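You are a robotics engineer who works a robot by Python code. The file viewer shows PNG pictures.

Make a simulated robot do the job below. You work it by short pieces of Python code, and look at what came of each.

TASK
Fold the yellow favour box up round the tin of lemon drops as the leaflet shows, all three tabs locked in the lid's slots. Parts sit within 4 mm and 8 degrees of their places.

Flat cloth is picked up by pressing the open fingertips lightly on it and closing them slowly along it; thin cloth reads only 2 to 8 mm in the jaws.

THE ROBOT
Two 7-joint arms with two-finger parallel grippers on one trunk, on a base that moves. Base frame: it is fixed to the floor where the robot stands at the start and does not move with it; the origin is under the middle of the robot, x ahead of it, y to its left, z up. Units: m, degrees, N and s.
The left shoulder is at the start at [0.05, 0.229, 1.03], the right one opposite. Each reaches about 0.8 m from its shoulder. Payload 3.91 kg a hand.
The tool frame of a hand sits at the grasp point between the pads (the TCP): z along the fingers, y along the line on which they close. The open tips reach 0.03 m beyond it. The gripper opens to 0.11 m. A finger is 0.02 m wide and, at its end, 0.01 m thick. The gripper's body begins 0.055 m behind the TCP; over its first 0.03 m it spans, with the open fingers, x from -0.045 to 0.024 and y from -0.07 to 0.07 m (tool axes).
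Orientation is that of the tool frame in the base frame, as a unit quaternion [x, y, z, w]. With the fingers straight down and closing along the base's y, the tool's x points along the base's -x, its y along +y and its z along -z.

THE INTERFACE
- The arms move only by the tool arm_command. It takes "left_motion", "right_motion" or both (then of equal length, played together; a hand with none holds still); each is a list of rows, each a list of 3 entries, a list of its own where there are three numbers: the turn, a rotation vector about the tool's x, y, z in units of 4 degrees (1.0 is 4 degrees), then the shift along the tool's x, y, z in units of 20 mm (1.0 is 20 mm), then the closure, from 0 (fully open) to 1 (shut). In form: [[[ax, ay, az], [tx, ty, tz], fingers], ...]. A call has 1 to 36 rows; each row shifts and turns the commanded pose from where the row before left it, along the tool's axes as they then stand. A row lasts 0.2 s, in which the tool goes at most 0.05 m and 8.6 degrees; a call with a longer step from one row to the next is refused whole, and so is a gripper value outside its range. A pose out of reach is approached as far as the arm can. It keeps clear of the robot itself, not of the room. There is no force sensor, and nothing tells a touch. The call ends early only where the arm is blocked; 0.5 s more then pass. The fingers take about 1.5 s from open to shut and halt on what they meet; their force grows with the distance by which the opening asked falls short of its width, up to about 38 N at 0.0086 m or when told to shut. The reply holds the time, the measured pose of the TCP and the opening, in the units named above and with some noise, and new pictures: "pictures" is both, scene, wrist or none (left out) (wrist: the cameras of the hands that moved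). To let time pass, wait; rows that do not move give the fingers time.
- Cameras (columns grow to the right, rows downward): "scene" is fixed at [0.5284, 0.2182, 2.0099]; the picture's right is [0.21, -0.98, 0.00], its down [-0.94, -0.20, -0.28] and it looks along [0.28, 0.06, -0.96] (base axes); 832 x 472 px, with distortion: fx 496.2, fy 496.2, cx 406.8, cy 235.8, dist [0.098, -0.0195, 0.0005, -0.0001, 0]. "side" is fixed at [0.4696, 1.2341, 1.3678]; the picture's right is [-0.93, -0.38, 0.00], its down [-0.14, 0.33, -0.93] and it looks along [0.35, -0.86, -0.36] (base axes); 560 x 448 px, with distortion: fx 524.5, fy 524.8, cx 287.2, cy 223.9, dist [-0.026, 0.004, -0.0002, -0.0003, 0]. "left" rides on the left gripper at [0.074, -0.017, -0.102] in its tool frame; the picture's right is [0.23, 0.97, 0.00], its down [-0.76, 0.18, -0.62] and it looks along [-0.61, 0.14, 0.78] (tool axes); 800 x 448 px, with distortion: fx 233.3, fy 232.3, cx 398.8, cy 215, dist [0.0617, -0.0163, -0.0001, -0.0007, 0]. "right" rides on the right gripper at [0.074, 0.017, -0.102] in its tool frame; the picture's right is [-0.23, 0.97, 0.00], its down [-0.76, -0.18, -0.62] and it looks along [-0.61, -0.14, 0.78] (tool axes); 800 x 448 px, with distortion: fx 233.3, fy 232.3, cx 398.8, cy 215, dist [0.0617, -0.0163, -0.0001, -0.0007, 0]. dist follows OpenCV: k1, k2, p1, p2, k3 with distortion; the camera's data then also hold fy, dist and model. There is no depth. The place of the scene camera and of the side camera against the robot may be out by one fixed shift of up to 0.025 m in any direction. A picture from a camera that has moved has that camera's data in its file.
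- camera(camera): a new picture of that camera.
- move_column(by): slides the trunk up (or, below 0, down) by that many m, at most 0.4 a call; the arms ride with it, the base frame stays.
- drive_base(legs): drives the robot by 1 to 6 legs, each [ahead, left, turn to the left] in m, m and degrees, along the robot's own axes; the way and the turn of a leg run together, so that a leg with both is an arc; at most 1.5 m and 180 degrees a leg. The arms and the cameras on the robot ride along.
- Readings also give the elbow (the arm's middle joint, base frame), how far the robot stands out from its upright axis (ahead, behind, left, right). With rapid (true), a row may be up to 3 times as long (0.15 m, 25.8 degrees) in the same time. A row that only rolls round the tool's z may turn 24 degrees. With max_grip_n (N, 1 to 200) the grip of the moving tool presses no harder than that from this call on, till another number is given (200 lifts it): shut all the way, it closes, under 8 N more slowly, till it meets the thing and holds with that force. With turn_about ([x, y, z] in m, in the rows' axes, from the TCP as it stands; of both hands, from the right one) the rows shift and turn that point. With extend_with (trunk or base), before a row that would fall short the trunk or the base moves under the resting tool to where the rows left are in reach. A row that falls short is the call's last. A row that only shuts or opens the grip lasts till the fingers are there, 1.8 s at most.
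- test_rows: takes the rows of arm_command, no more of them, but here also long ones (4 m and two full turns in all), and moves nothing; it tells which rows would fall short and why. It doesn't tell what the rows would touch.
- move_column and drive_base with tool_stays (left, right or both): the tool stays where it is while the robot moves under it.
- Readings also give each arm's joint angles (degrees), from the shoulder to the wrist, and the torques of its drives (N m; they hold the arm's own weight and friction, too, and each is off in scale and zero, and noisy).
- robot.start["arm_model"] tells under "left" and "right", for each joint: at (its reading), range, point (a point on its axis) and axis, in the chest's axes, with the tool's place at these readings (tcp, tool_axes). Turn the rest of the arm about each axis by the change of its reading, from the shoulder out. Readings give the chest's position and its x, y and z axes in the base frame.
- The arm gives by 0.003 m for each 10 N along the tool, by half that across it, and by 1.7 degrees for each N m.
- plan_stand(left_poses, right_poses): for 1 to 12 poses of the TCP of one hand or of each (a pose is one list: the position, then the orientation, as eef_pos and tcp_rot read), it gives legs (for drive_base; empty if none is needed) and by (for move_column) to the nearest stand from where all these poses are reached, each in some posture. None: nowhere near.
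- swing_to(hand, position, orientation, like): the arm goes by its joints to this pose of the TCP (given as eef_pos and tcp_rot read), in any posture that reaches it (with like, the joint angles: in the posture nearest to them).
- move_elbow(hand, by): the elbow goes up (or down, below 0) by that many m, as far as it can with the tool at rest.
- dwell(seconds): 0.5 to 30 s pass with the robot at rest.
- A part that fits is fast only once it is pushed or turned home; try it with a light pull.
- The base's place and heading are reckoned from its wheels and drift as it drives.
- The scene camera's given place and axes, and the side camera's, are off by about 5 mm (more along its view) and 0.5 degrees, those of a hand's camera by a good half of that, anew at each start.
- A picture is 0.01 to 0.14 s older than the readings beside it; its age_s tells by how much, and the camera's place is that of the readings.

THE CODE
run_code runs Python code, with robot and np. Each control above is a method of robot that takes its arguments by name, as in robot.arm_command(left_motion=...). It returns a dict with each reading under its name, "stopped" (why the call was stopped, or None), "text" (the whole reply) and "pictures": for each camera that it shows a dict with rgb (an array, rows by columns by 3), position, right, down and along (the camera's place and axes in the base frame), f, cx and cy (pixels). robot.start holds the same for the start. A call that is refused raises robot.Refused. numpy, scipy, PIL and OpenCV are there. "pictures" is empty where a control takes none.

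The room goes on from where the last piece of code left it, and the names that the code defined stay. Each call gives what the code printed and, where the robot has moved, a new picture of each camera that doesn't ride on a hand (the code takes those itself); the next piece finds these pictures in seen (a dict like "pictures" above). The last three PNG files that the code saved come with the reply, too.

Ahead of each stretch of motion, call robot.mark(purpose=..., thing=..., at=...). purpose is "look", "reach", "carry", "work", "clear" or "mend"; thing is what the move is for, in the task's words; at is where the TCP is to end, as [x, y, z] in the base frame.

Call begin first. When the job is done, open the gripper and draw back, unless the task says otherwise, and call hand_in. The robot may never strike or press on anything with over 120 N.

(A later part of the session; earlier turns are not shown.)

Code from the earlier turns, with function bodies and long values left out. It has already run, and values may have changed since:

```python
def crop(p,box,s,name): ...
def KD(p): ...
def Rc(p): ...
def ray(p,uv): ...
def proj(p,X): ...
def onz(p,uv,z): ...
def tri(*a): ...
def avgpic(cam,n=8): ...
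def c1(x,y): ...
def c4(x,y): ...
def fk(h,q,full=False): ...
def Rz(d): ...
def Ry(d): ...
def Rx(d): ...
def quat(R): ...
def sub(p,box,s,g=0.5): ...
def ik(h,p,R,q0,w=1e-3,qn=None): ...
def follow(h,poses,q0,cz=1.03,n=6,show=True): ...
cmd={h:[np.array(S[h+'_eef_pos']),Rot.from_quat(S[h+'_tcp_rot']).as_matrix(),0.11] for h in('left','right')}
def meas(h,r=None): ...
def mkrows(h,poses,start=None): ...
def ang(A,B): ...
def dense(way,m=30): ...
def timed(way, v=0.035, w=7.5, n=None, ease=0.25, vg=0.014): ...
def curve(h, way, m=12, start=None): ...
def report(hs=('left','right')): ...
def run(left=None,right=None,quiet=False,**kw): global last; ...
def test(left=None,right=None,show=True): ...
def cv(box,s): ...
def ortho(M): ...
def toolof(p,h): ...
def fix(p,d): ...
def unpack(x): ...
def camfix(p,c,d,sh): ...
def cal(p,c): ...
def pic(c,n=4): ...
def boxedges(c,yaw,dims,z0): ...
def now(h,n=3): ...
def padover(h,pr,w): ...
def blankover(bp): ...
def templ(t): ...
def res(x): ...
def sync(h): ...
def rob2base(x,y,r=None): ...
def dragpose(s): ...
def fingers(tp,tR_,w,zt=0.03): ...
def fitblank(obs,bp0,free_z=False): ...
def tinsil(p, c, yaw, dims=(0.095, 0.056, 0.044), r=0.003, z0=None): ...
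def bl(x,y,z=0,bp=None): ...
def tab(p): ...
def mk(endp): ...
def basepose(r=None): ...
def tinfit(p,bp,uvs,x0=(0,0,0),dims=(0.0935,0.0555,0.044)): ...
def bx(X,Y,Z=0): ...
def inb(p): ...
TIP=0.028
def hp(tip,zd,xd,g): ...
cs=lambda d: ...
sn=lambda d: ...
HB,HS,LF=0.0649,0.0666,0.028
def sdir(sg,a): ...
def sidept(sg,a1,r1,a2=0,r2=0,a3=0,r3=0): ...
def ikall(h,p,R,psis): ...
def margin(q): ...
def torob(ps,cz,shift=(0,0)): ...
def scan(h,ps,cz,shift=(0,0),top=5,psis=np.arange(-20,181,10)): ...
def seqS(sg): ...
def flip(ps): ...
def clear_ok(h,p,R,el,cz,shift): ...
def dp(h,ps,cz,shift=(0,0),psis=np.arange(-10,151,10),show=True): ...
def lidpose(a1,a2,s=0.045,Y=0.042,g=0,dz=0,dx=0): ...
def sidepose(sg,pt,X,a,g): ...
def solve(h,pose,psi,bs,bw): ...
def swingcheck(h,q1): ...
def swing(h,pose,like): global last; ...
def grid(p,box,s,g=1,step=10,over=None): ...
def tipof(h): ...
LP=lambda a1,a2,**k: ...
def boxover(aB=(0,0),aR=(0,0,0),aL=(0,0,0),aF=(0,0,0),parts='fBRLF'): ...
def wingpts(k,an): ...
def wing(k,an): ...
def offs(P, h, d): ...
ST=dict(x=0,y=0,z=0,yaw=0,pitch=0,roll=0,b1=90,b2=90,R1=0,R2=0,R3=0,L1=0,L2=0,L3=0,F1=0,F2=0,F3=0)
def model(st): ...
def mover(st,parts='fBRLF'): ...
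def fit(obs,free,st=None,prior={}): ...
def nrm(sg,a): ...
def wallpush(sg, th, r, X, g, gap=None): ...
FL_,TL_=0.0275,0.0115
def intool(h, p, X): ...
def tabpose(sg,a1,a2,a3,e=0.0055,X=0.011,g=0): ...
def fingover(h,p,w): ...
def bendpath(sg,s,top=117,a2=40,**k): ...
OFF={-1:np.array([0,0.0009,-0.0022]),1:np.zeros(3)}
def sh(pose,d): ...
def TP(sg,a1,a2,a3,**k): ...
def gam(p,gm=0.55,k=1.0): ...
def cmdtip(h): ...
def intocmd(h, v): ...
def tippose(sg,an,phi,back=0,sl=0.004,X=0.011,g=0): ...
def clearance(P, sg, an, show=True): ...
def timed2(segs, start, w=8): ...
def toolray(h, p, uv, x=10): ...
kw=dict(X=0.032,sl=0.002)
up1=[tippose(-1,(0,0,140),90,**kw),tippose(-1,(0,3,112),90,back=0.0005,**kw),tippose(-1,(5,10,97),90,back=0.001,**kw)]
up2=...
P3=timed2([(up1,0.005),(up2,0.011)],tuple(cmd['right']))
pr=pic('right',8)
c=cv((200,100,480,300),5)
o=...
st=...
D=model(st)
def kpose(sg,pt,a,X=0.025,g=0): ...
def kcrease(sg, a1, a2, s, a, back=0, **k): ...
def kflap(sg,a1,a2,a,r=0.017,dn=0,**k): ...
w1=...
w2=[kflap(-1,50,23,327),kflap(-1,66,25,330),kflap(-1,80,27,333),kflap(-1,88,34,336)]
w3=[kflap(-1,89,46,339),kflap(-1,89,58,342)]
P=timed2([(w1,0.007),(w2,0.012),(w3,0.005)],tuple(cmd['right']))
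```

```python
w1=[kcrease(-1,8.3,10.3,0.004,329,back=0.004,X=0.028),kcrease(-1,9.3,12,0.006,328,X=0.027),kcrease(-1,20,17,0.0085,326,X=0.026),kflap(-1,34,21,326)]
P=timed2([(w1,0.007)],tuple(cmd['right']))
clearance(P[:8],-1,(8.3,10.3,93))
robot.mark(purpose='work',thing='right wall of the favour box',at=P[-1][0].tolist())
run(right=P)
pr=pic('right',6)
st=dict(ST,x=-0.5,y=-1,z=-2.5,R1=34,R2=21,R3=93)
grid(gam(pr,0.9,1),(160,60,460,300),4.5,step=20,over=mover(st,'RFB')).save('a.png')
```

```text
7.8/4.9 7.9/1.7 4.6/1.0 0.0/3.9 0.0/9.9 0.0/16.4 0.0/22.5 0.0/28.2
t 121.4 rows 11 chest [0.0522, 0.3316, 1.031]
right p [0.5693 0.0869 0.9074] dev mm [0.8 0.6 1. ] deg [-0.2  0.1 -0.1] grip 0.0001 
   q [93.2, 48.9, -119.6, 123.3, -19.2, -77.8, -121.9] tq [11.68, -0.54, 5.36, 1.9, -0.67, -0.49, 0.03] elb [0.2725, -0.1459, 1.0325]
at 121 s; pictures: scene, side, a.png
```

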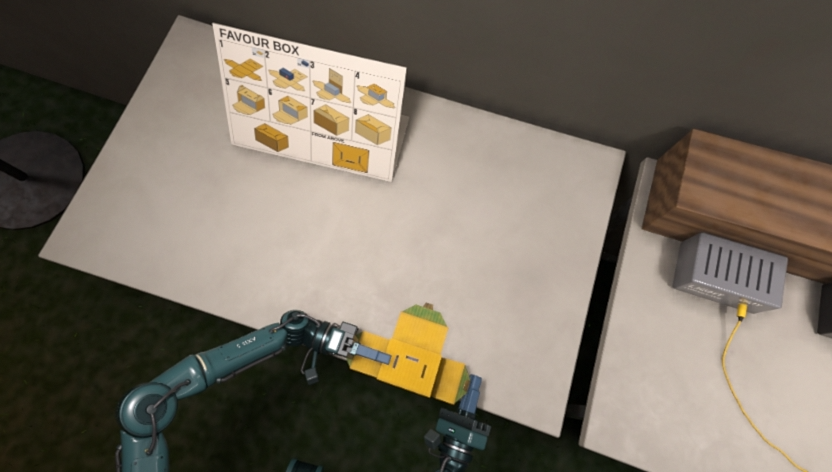

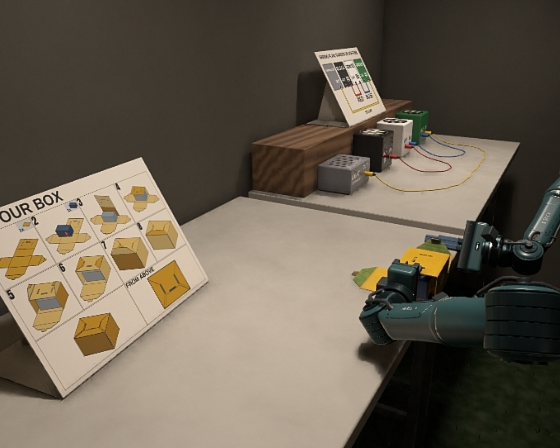

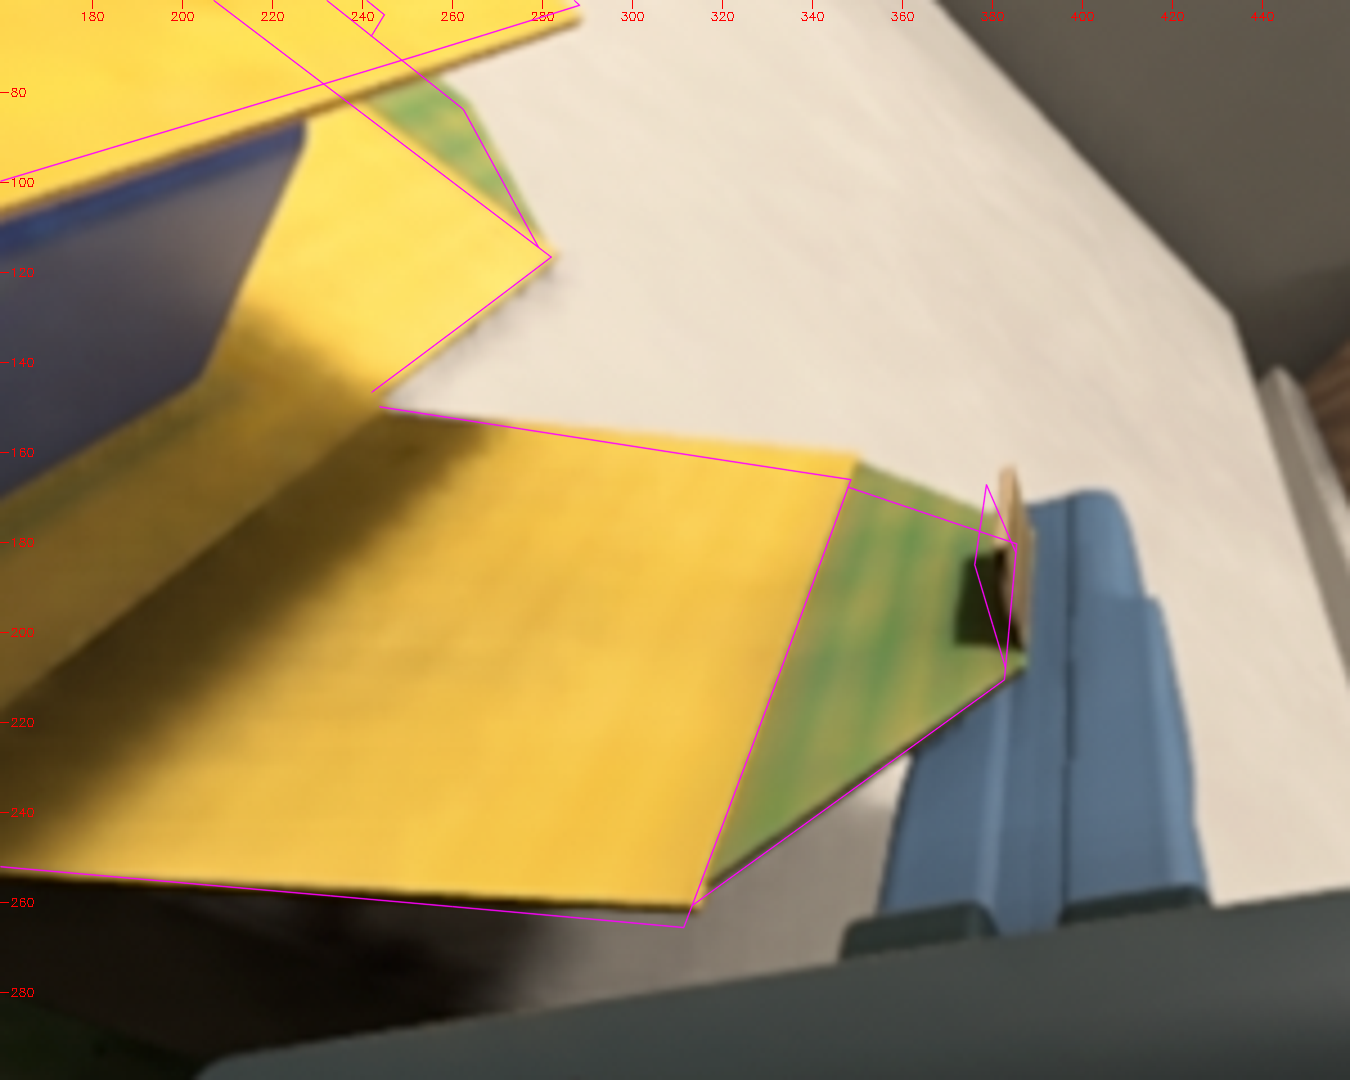

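```python
c=cv((160,60,460,300),4.5)
o={'Rf-':c(1025,662),'Rw+':c(860,456),'Rw-':c(698,908),'Rr-':c(708,882),'Rt-':c(1003,545),'Rt+':c(1010,467),'Fh-':c(380,400),'Fw-':c(557,254),'Ber':c(581,18)}
st=fit([(pr,o)],['x','y','z','R1','R2','R3','yaw','b2'],dict(st),prior={'x':(0,3),'y':(0,3),'z':(-2.5,1),'yaw':(0,1)})
D=model(st)
for k in o: print(k,intool('right',pr,D[k]).round(1),intocmd('right',intool('right',pr,D[k])).round(1),(proj(pr,[D[k]])[0]-o[k]).round(1))
grid(gam(pr,0.9,1),(0,0,460,300),3.2,step=20,over=mover(st,'RFB')).save('a.png')
```

```text
rms 0.43 x=-1.8±0.5 y=-2.5±0.2 z=-1.7±0.4 R1=37.6±0.5 R2=14.8±1.1 R3=91.9±2.1 yaw=0.3±0.2 b2=90.9±0.3
Rf- [ 10.5  -1.3 -11.6] [ -14.6 -132.7   59.2] [0.1 0.4]
Rw+ [ 12.7 -28.9  46.3] [  43.3 -115.5   37.5] [-0.2  0.3]
Rw- [ 12.2 -28.7 -40.7] [ -43.7 -116.1   37.5] [ 0.2 -0.5]
Rr- [ 12.2 -28.7 -38.2] [ -41.2 -116.    37.5] [-0.2  0.3]
Rt- [22.1 -1.  -6.3] [  -9.3 -123.4   66. ] [-0.1  0. ]
Rt+ [22.2 -1.  11.9] [   8.9 -123.2   66. ] [ 0.1 -0.4]
Fh- [ 35.6 -93.2  47.9] [ 44.9 -60.6  -2.9] [-0.3 -0.9]
Fw- [ 35.9 -93.4 114.5] [111.5 -60.2  -2.9] [-0.5  0.8]
Ber [ 70.9 -40.5  46.1] [ 43.1 -60.8  60.5] [0.5 0.3]
at 121 s; pictures: a.png
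```

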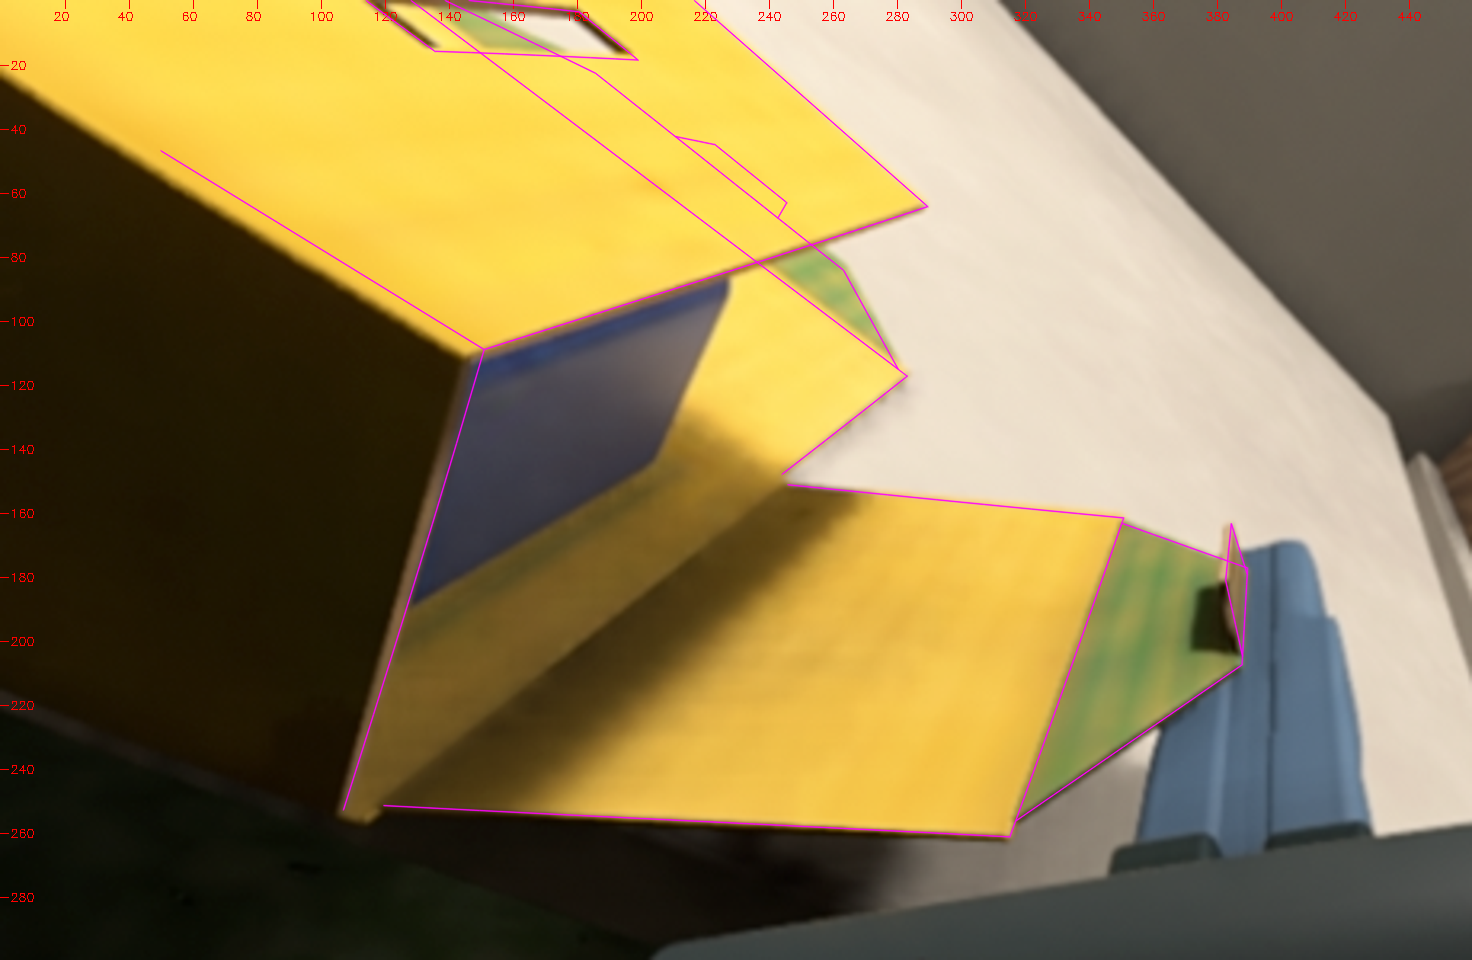

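```python
OFF[-1]=np.array([0,-0.0015,-0.0024])
k=dict(r=0.0165)
w2=[kflap(-1,50,18,328,**k),kflap(-1,66,20,331,**k),kflap(-1,80,22,334,**k),kflap(-1,88,31,337,**k)]
w3=[kflap(-1,89,44,340,**k),kflap(-1,89,57,343,**k)]
P=timed2([(w2,0.012),(w3,0.004)],tuple(cmd['right']))
test(right=P)
robot.mark(purpose='work',thing='right flap of the favour box',at=P[-1][0].tolist())
run(right=P)
pr=pic('right',8);pl=pic('left',6)
st=dict(ST,x=-1,y=-1.5,z=-2.2,R1=89,R2=57,R3=93)
grid(gam(pr,1,1),(240,100,440,280),7,step=20).save('a.png')
grid(gam(pr,1,1),(240,100,440,280),7,step=20,over=mover(st,'RB')).save('b.png')
grid(gam(pl,1,1),(340,40,460,180),8,step=20).save('c.png')
```

```text
every row is in reach
t 123.9 rows 11 chest [0.0522, 0.3329, 1.0298]
right p [0.5746 0.1647 0.936 ] dev mm [-2.  -0.4  0.5] deg [-0.   0.1 -0. ] grip 0.0001 
   q [98.9, 33.3, -118.7, 121.7, -7.0, -88.0, -139.0] tq [11.52, -0.67, 4.57, 1.79, -0.41, -0.23, 0.0] elb [0.3277, -0.0844, 1.0611]
at 124 s; pictures: scene, side, a.png, b.png, c.png
```

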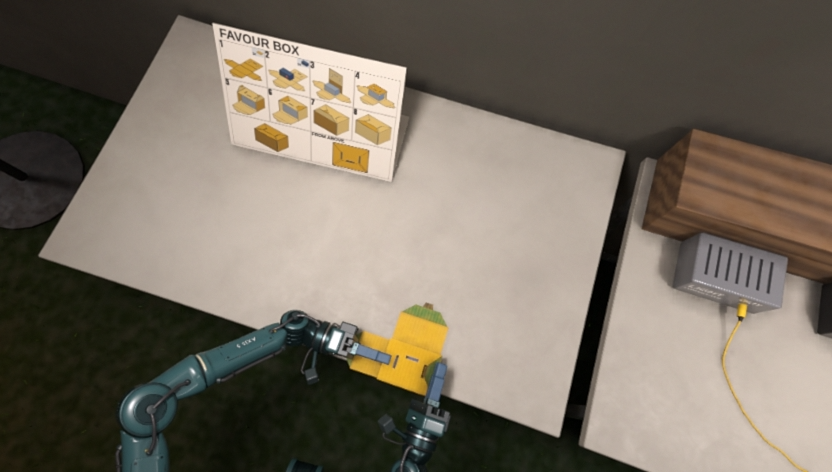

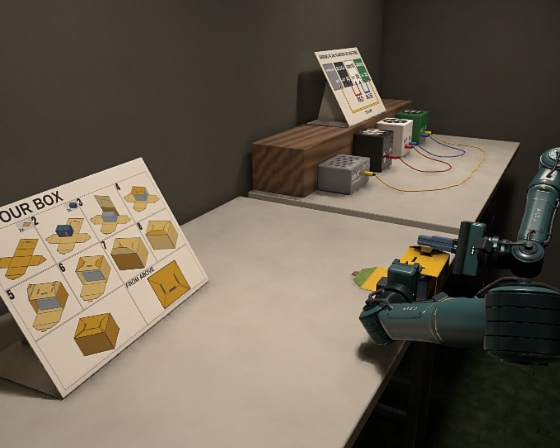

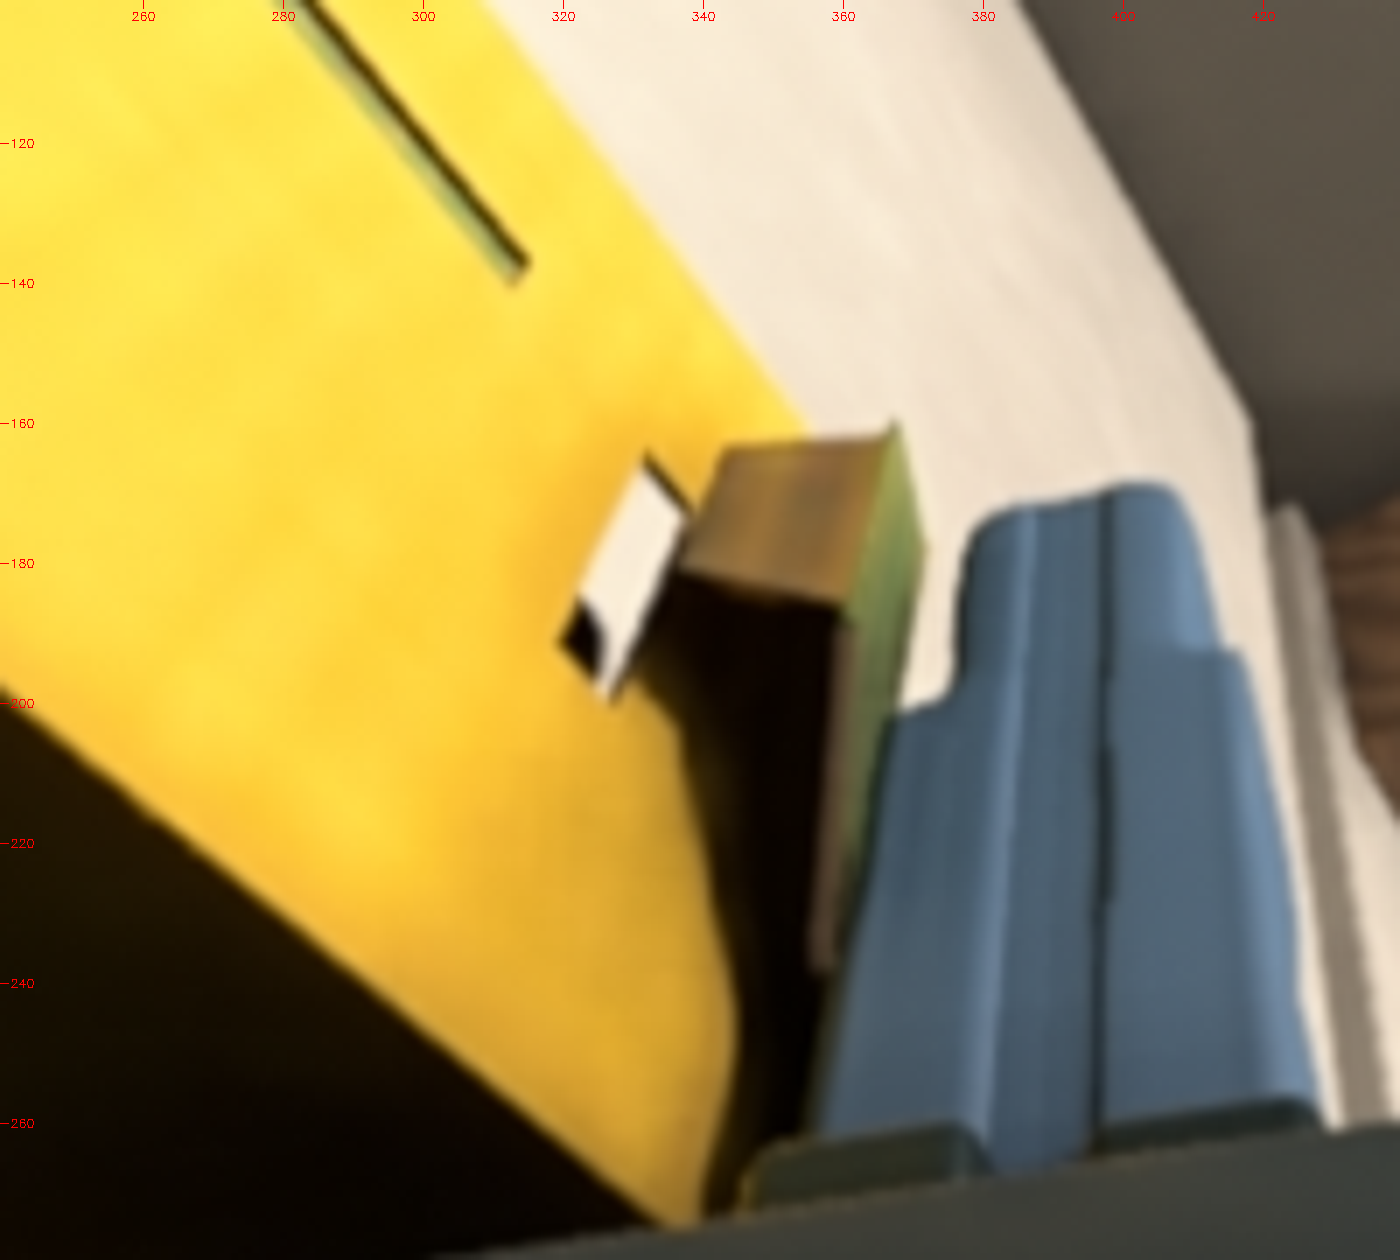

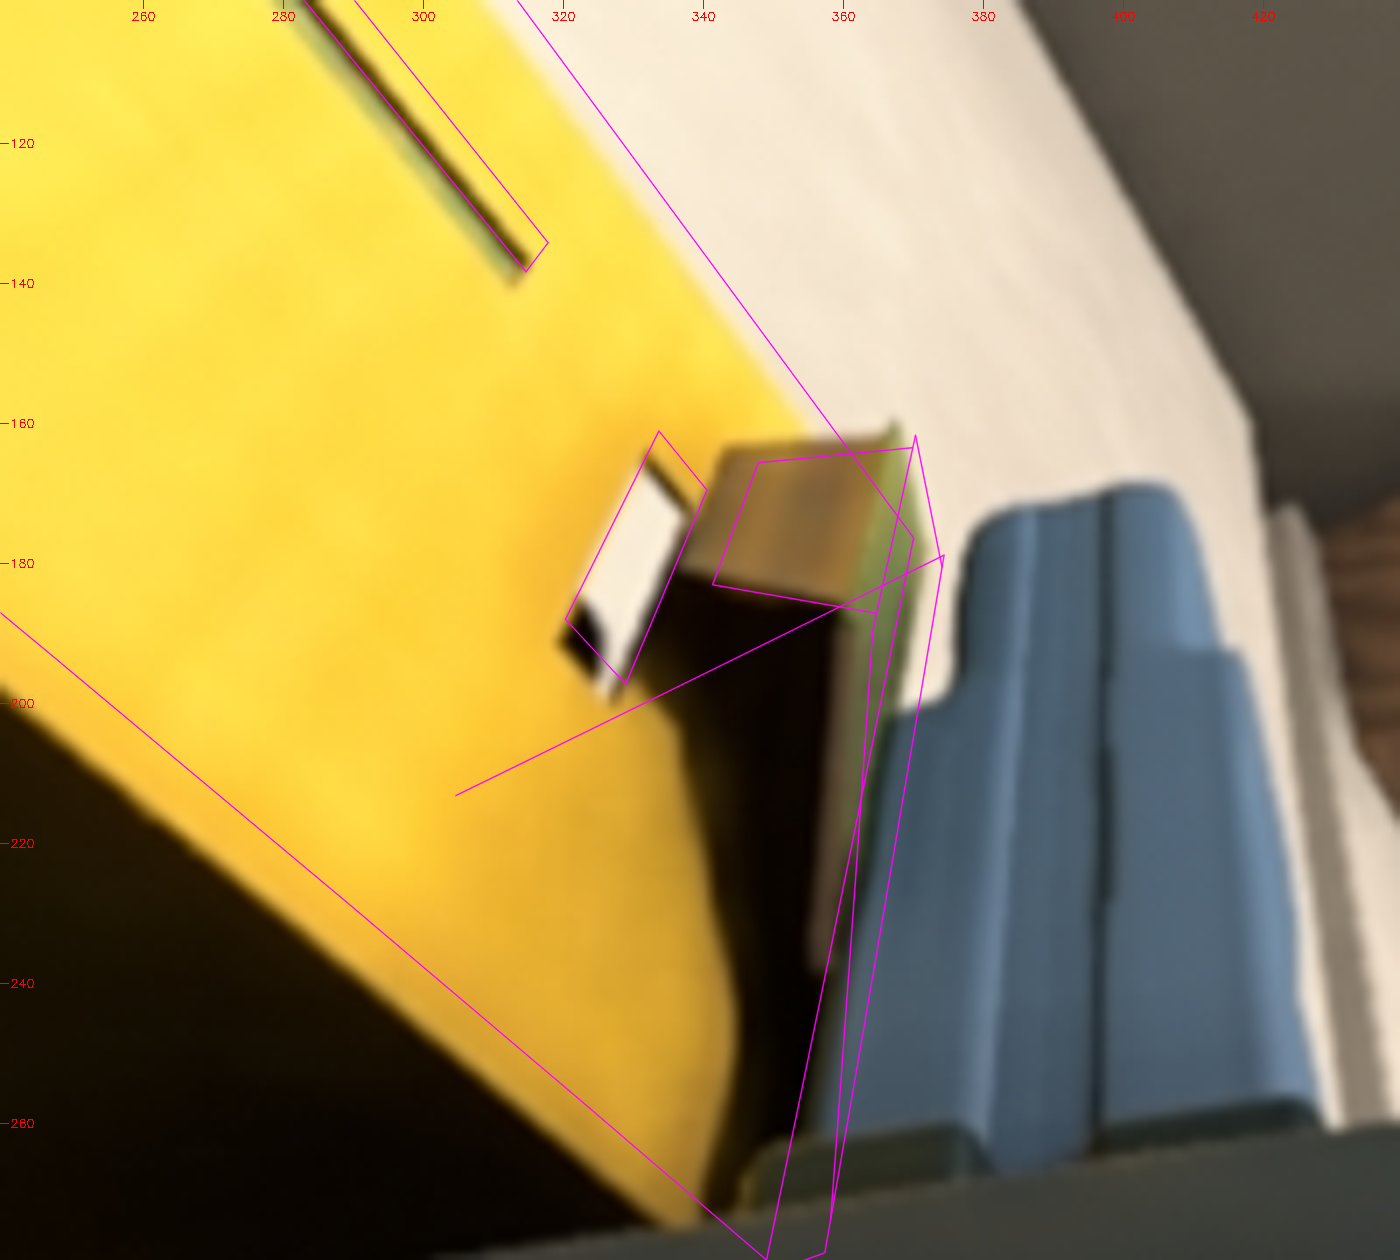

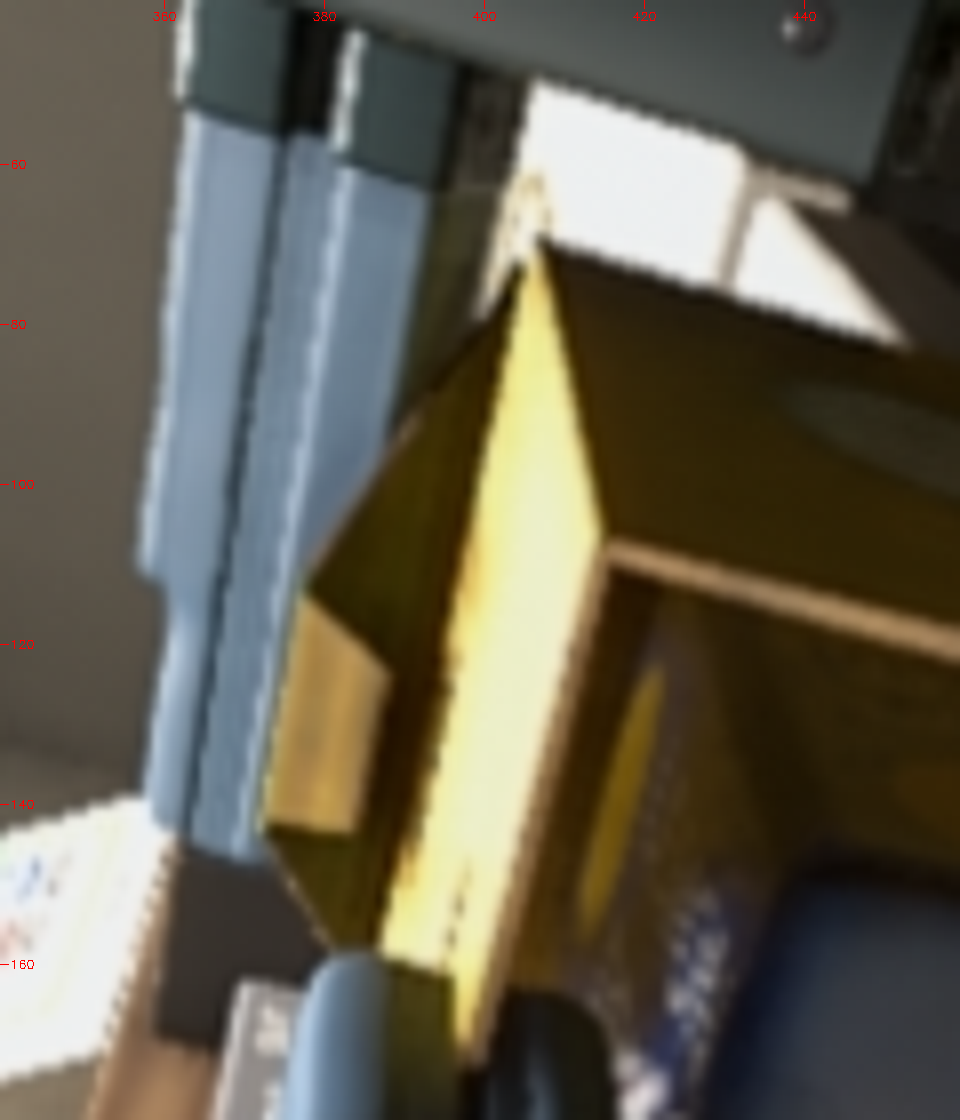

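```python
c=cv((240,100,440,280),7);c2=cv((340,40,460,180),8)
o={'Si1r':c(645,448),'Si0r':c(555,643),'So0r':c(610,708),'So1r':c(697,513),'Sf0r':c(512,288),'Sf1r':c(533,262),'Rt+':c(724,447),'Rt-':c(678,568),'Rf+':c(895,420),'Rf-':c(848,620),'Rb-':c(844,606),'Rb+':c(890,436),'Rw+':c(928,545)}
st=fit([(pr,o)],['x','y','z','R1','R2','R3','yaw','b1','b2'],dict(st),prior={'x':(-1.5,2),'y':(-1.5,2),'z':(-2.2,1),'yaw':(0,1),'R3':(92.5,2),'b2':(90.5,1.5),'b1':(90,2)})
D=model(st)
for k in o: print(k,intocmd('right',intool('right',pr,D[k])).round(1),(proj(pr,[D[k]])[0]-o[k]).round(1))
for a2 in (st['R2'],64,68,72,80,90):
    D2=model(dict(st,R2=a2));print(round(a2),'tip - slot centre',((inb((D2['Rt+']+D2['Rt-'])/2)-inb(D2['Smr']))*1000).round(1),'root',((inb((D2['Rb+']+D2['Rb-'])/2)-inb(D2['Smr']))*1000).round(1))
grid(gam(pr,1,1),(240,100,440,280),7,step=20,over=mover(st,'RB')).save('b.png')
grid(gam(pl,1,1),(340,40,460,180),8,step=20,over=mover(st,'RB')).save('c.png')
```

```text
rms 0.33 x=-3.3±1.0 y=-1.7±0.3 z=-2.3±0.5 R1=91.4±0.4 R2=54.6±1.3 R3=91.7±1.4 yaw=-0.0±0.4 b1=89.9±0.8 b2=90.6±0.6
Si1r [ 13.6 -29.7  62.7] [0.2 0.3]
Si0r [-14.3 -29.8  62.9] [-0.4  0. ]
So0r [-14.3 -35.7  62.9] [0.5 0. ]
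So1r [ 13.6 -35.6  62.7] [-0.2 -0.5]
Sf0r [ 13.2 -15.1  62.7] [-0.1  0.3]
Sf1r [ 19.2 -15.1  62.6] [ 0.1 -0.2]
Rt+ [  9.1 -31.3  70.6] [ 0.8 -0.1]
Rt- [ -9.1 -31.3  70.5] [0.1 0.3]
Rf+ [ 14.4 -37.5  80.3] [-0.4  0.2]
Rf- [-14.6 -37.5  80.2] [-0.7  0.1]
Rb- [-12.4 -37.5  80.2] [ 0.5 -0.5]
Rb+ [ 12.2 -37.5  80.3] [-0.1 -0.2]
Rw+ [ 43.5 -60.2  65. ] [-0.2  0.3]
55 tip - slot centre [0.3 1.4 7.8] root [ 0.3 -4.7 17.5]
64 tip - slot centre [0.3 1.9 3. ] root [ 0.3 -2.5 13.6]
68 tip - slot centre [0.3 1.9 0.9] root [ 0.3 -1.8 11.8]
72 tip - slot centre [ 0.3  1.8 -1.1] root [ 0.3 -1.2 10. ]
80 tip - slot centre [ 0.3  1.  -5.2] root [ 0.3 -0.4  6.2]
90 tip - slot centre [  0.3  -0.7 -10. ] root [ 0.3 -0.1  1.5]
at 124 s; pictures: b.png, c.png
```

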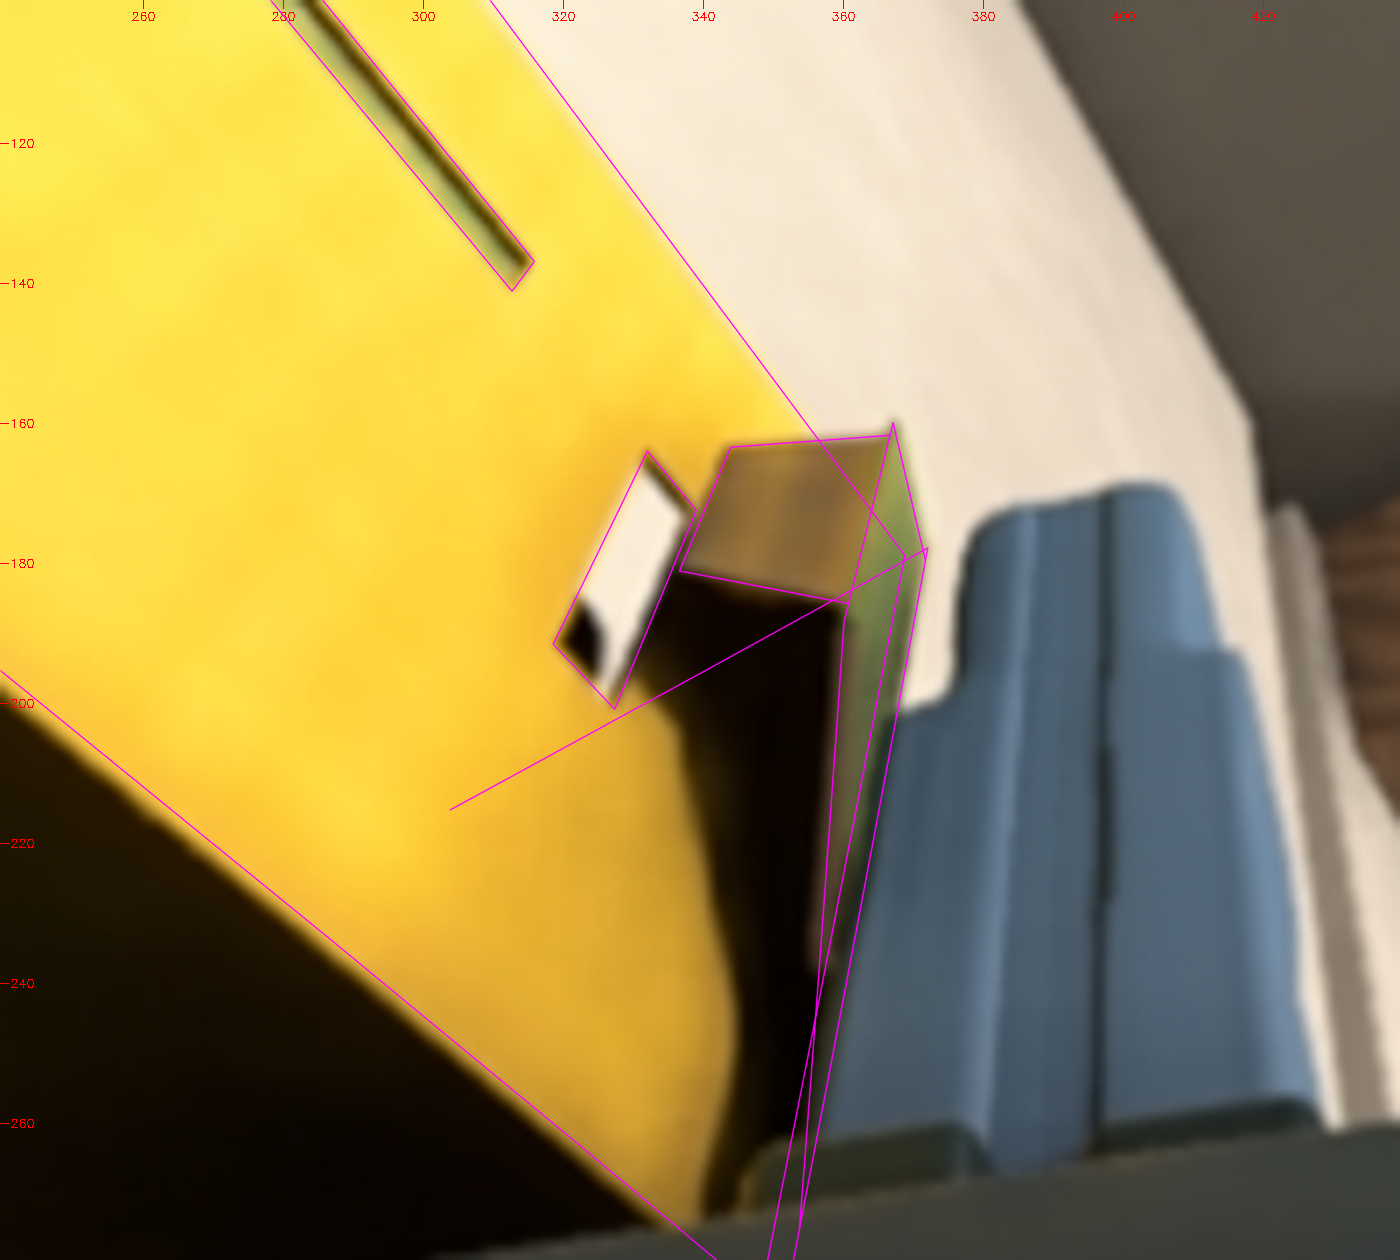

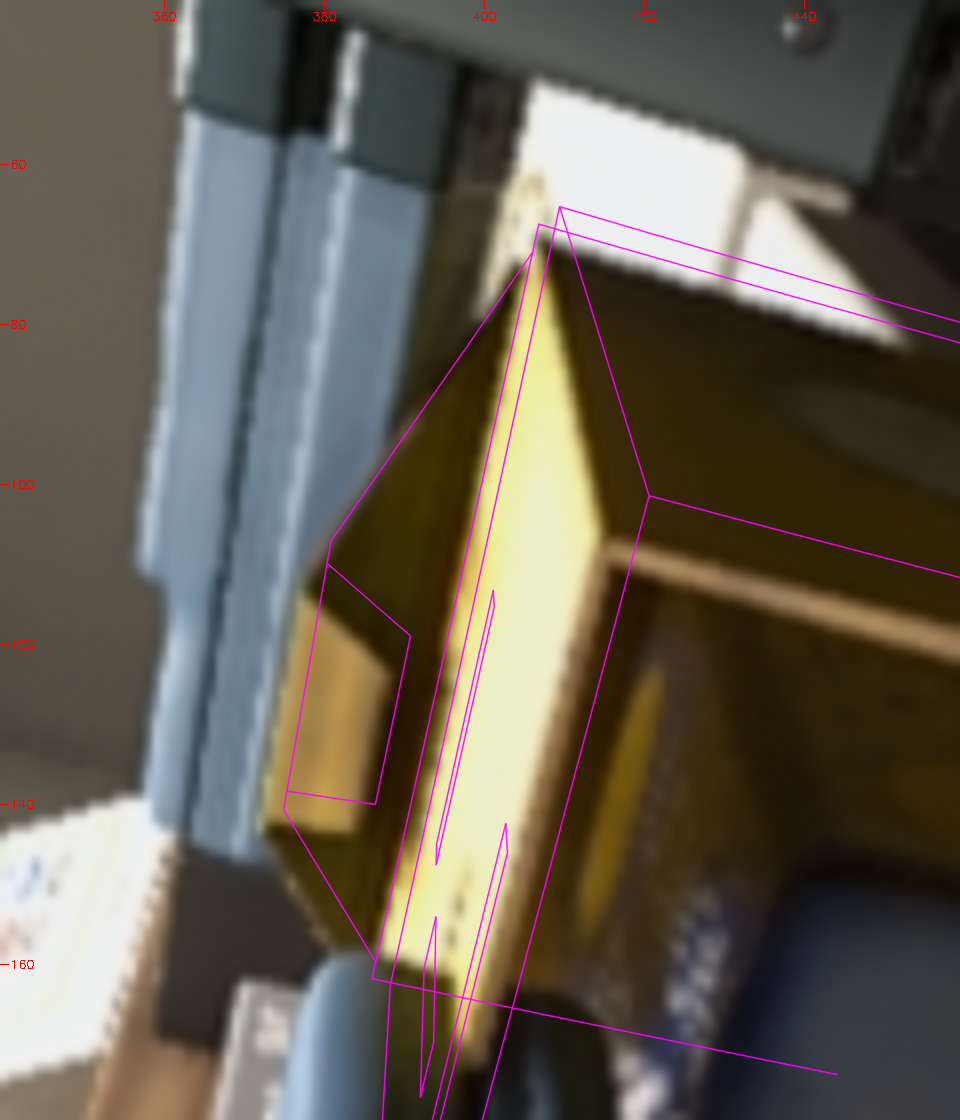

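```python
P=timed2([([kflap(-1,88.7,68,345,**k),kflap(-1,88.7,79,347,**k)],0.002)],tuple(cmd['right']))
robot.mark(purpose='work',thing='right tab into its slot',at=P[-1][0].tolist())
run(right=P)
pr=pic('right',6)
grid(gam(pr,0.8,1),(280,130,420,260),9,step=20).save('a.png')
```

```text
Traceback (most recent call last):
  File "code89", line 2, in <module>
    P=timed2([([kflap(-1,88.7,68,345,**k),kflap(-1,88.7,79,347,**k)],0.002)],tuple(cmd['right']))
                ~~~~~^^^^^^^^^^^^^^^^^^^^
TypeError: kflap() argument after ** must be a mapping, not str
at 124 s; pictures: none, as the robot has not moved
```

```python
P=timed2([([kflap(-1,88.7,68,345,r=0.0165),kflap(-1,88.7,79,347,r=0.0165)],0.002)],tuple(cmd['right']))
robot.mark(purpose='work',thing='right tab into its slot',at=P[-1][0].tolist())
run(right=P)
pr=pic('right',6)
grid(gam(pr,0.8,1),(280,130,420,260),9,step=20).save('a.png')
```

```text
t 125.2 rows 5 chest [0.052, 0.3329, 1.0299]
right p [0.5772 0.1671 0.9312] dev mm [ 0.2 -1.   0.4] deg [-0.1 -0.5 -0.1] grip 0.0001 
   q [99.2, 31.8, -120.0, 120.8, -7.3, -88.6, -141.4] tq [9.98, -1.5, 3.87, 1.81, -0.31, 0.15, -0.01] elb [0.33, -0.0744, 1.0615]
at 125 s; pictures: scene, side, a.png
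```

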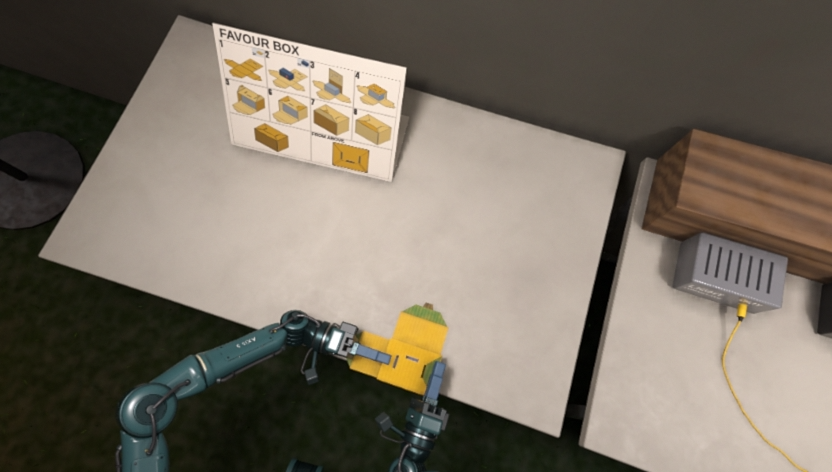

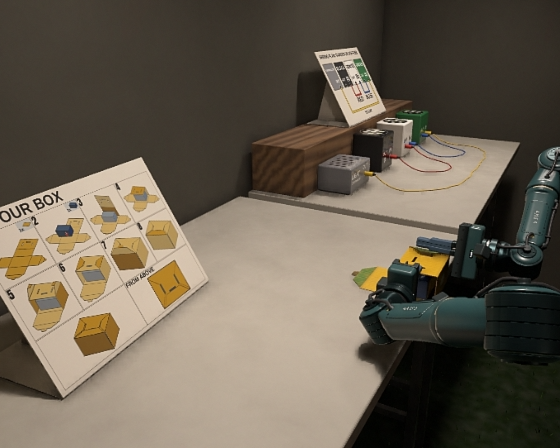

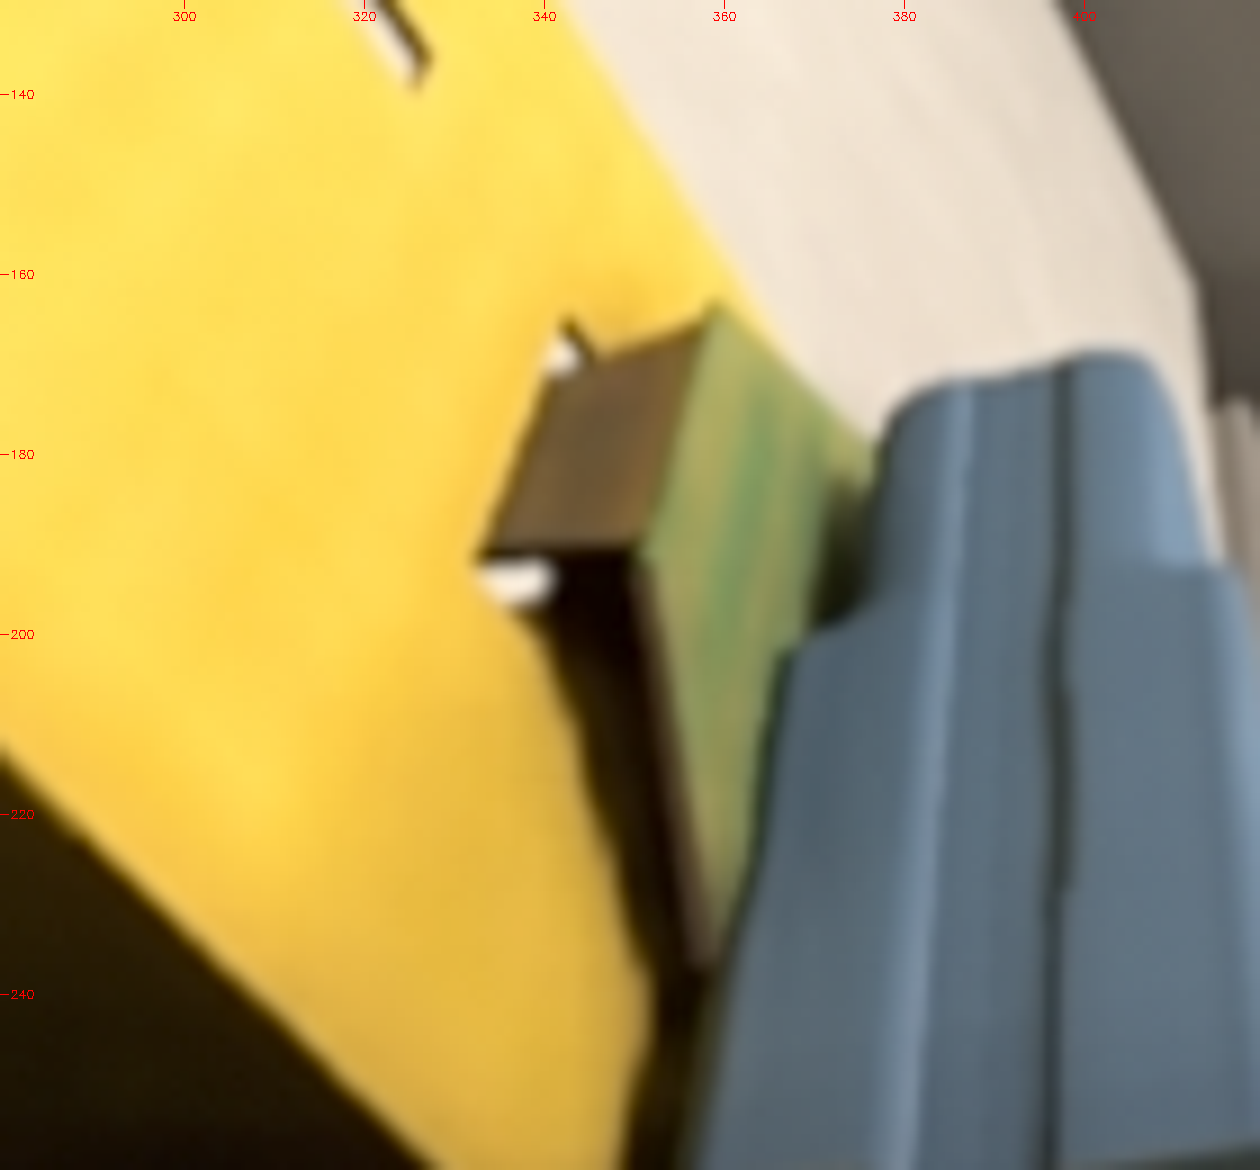

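```python
c=cv((280,130,420,260),9)
o={'Si1r':c(566,313),'Si0r':c(470,565),'Sf0r':c(415,92),'Sf1r':c(434,62),'Rf+':c(717,300),'Rf-':c(646,555),'Rb-':c(640,543),'Rb+':c(708,318)}
st1=fit([(pr,o)],['x','y','z','R1','R2','yaw','b1','b2'],dict(st,R2=76),prior={'x':(-1.5,2),'y':(-1.5,2),'z':(-2.2,1),'yaw':(0,1),'R1':(91.4,0.5),'b2':(90.5,1),'b1':(90,1)})
D=model(st1)
for kk in list(o)+['Rt+','Rt-']: print(kk,intocmd('right',intool('right',pr,D[kk])).round(1))
grid(gam(pr,0.8,1),(280,130,420,260),9,step=20,over=mover(st1,'RB')).save('a.png')
pl=pic('left',8)
grid(gam(pl,0.8,1),(350,60,450,180),9,step=20).save('c.png')
```

```text
rms 0.38 x=-2.9±1.0 y=-2.9±0.4 z=-2.7±0.7 R1=91.4±0.3 R2=77.1±1.3 yaw=-0.2±0.5 b1=89.9±0.6 b2=90.9±0.7
Si1r [ 11.6 -30.3  61.6]
Si0r [-16.3 -30.3  62.2]
Sf0r [ 11.3 -15.7  61.6]
Sf1r [ 17.3 -15.7  61.5]
Rf+ [ 12.7 -33.8  69.5]
Rf- [-16.3 -33.8  69.7]
Rb- [-14.1 -33.8  69.7]
Rb+ [ 10.5 -33.8  69.5]
Rt+ [  7.2 -31.8  58.2]
Rt- [-11.  -31.8  58.4]
at 125 s; pictures: a.png, c.png
```

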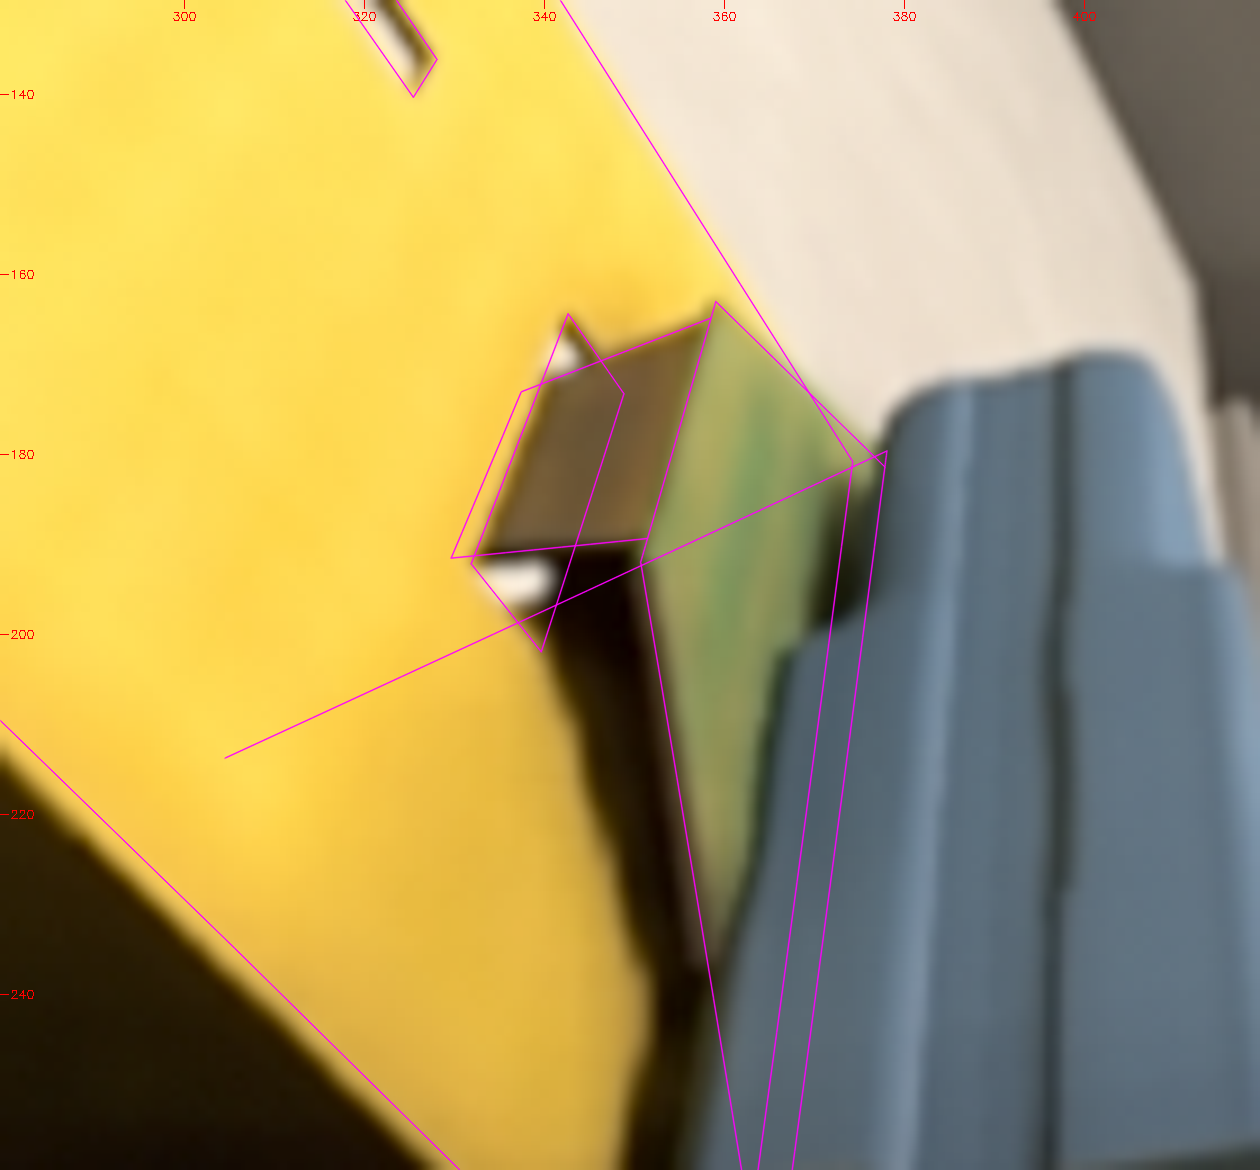

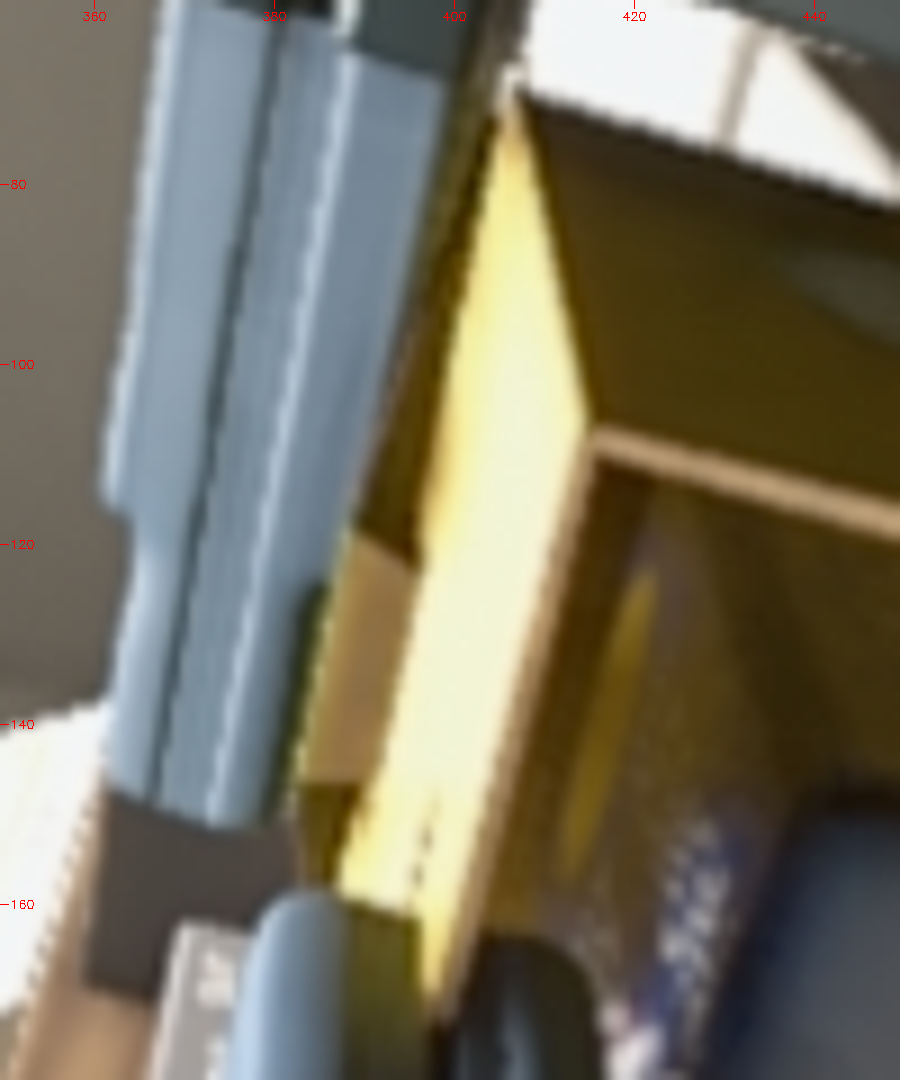

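```python
P=timed2([([kflap(-1,89,87,347,r=0.0165),kflap(-1,89.5,94,347,r=0.0165,dn=-0.0006)],0.0018)],tuple(cmd['right']))
robot.mark(purpose='work',thing='right tab into its slot',at=P[-1][0].tolist())
run(right=P)
pr=pic('right',6);pl=pic('left',6)
grid(gam(pr,0.8,1),(280,130,420,260),9,step=20).save('a.png')
grid(gam(pl,0.8,1),(350,60,450,180),9,step=20).save('c.png')
```

```text
t 126.4 rows 5 chest [0.0534, 0.3311, 1.0289]
right p [0.5769 0.1684 0.9311] dev mm [-0.2 -1.1  5.4] deg [-0.1 -0.5 -0.1] grip 0.0001 
   q [98.9, 31.7, -120.0, 120.5, -7.6, -88.8, -141.4] tq [5.29, -3.34, 1.5, 2.89, 0.83, 1.3, 0.12] elb [0.3327, -0.0761, 1.0615]
at 127 s; pictures: scene, side, a.png, c.png
```

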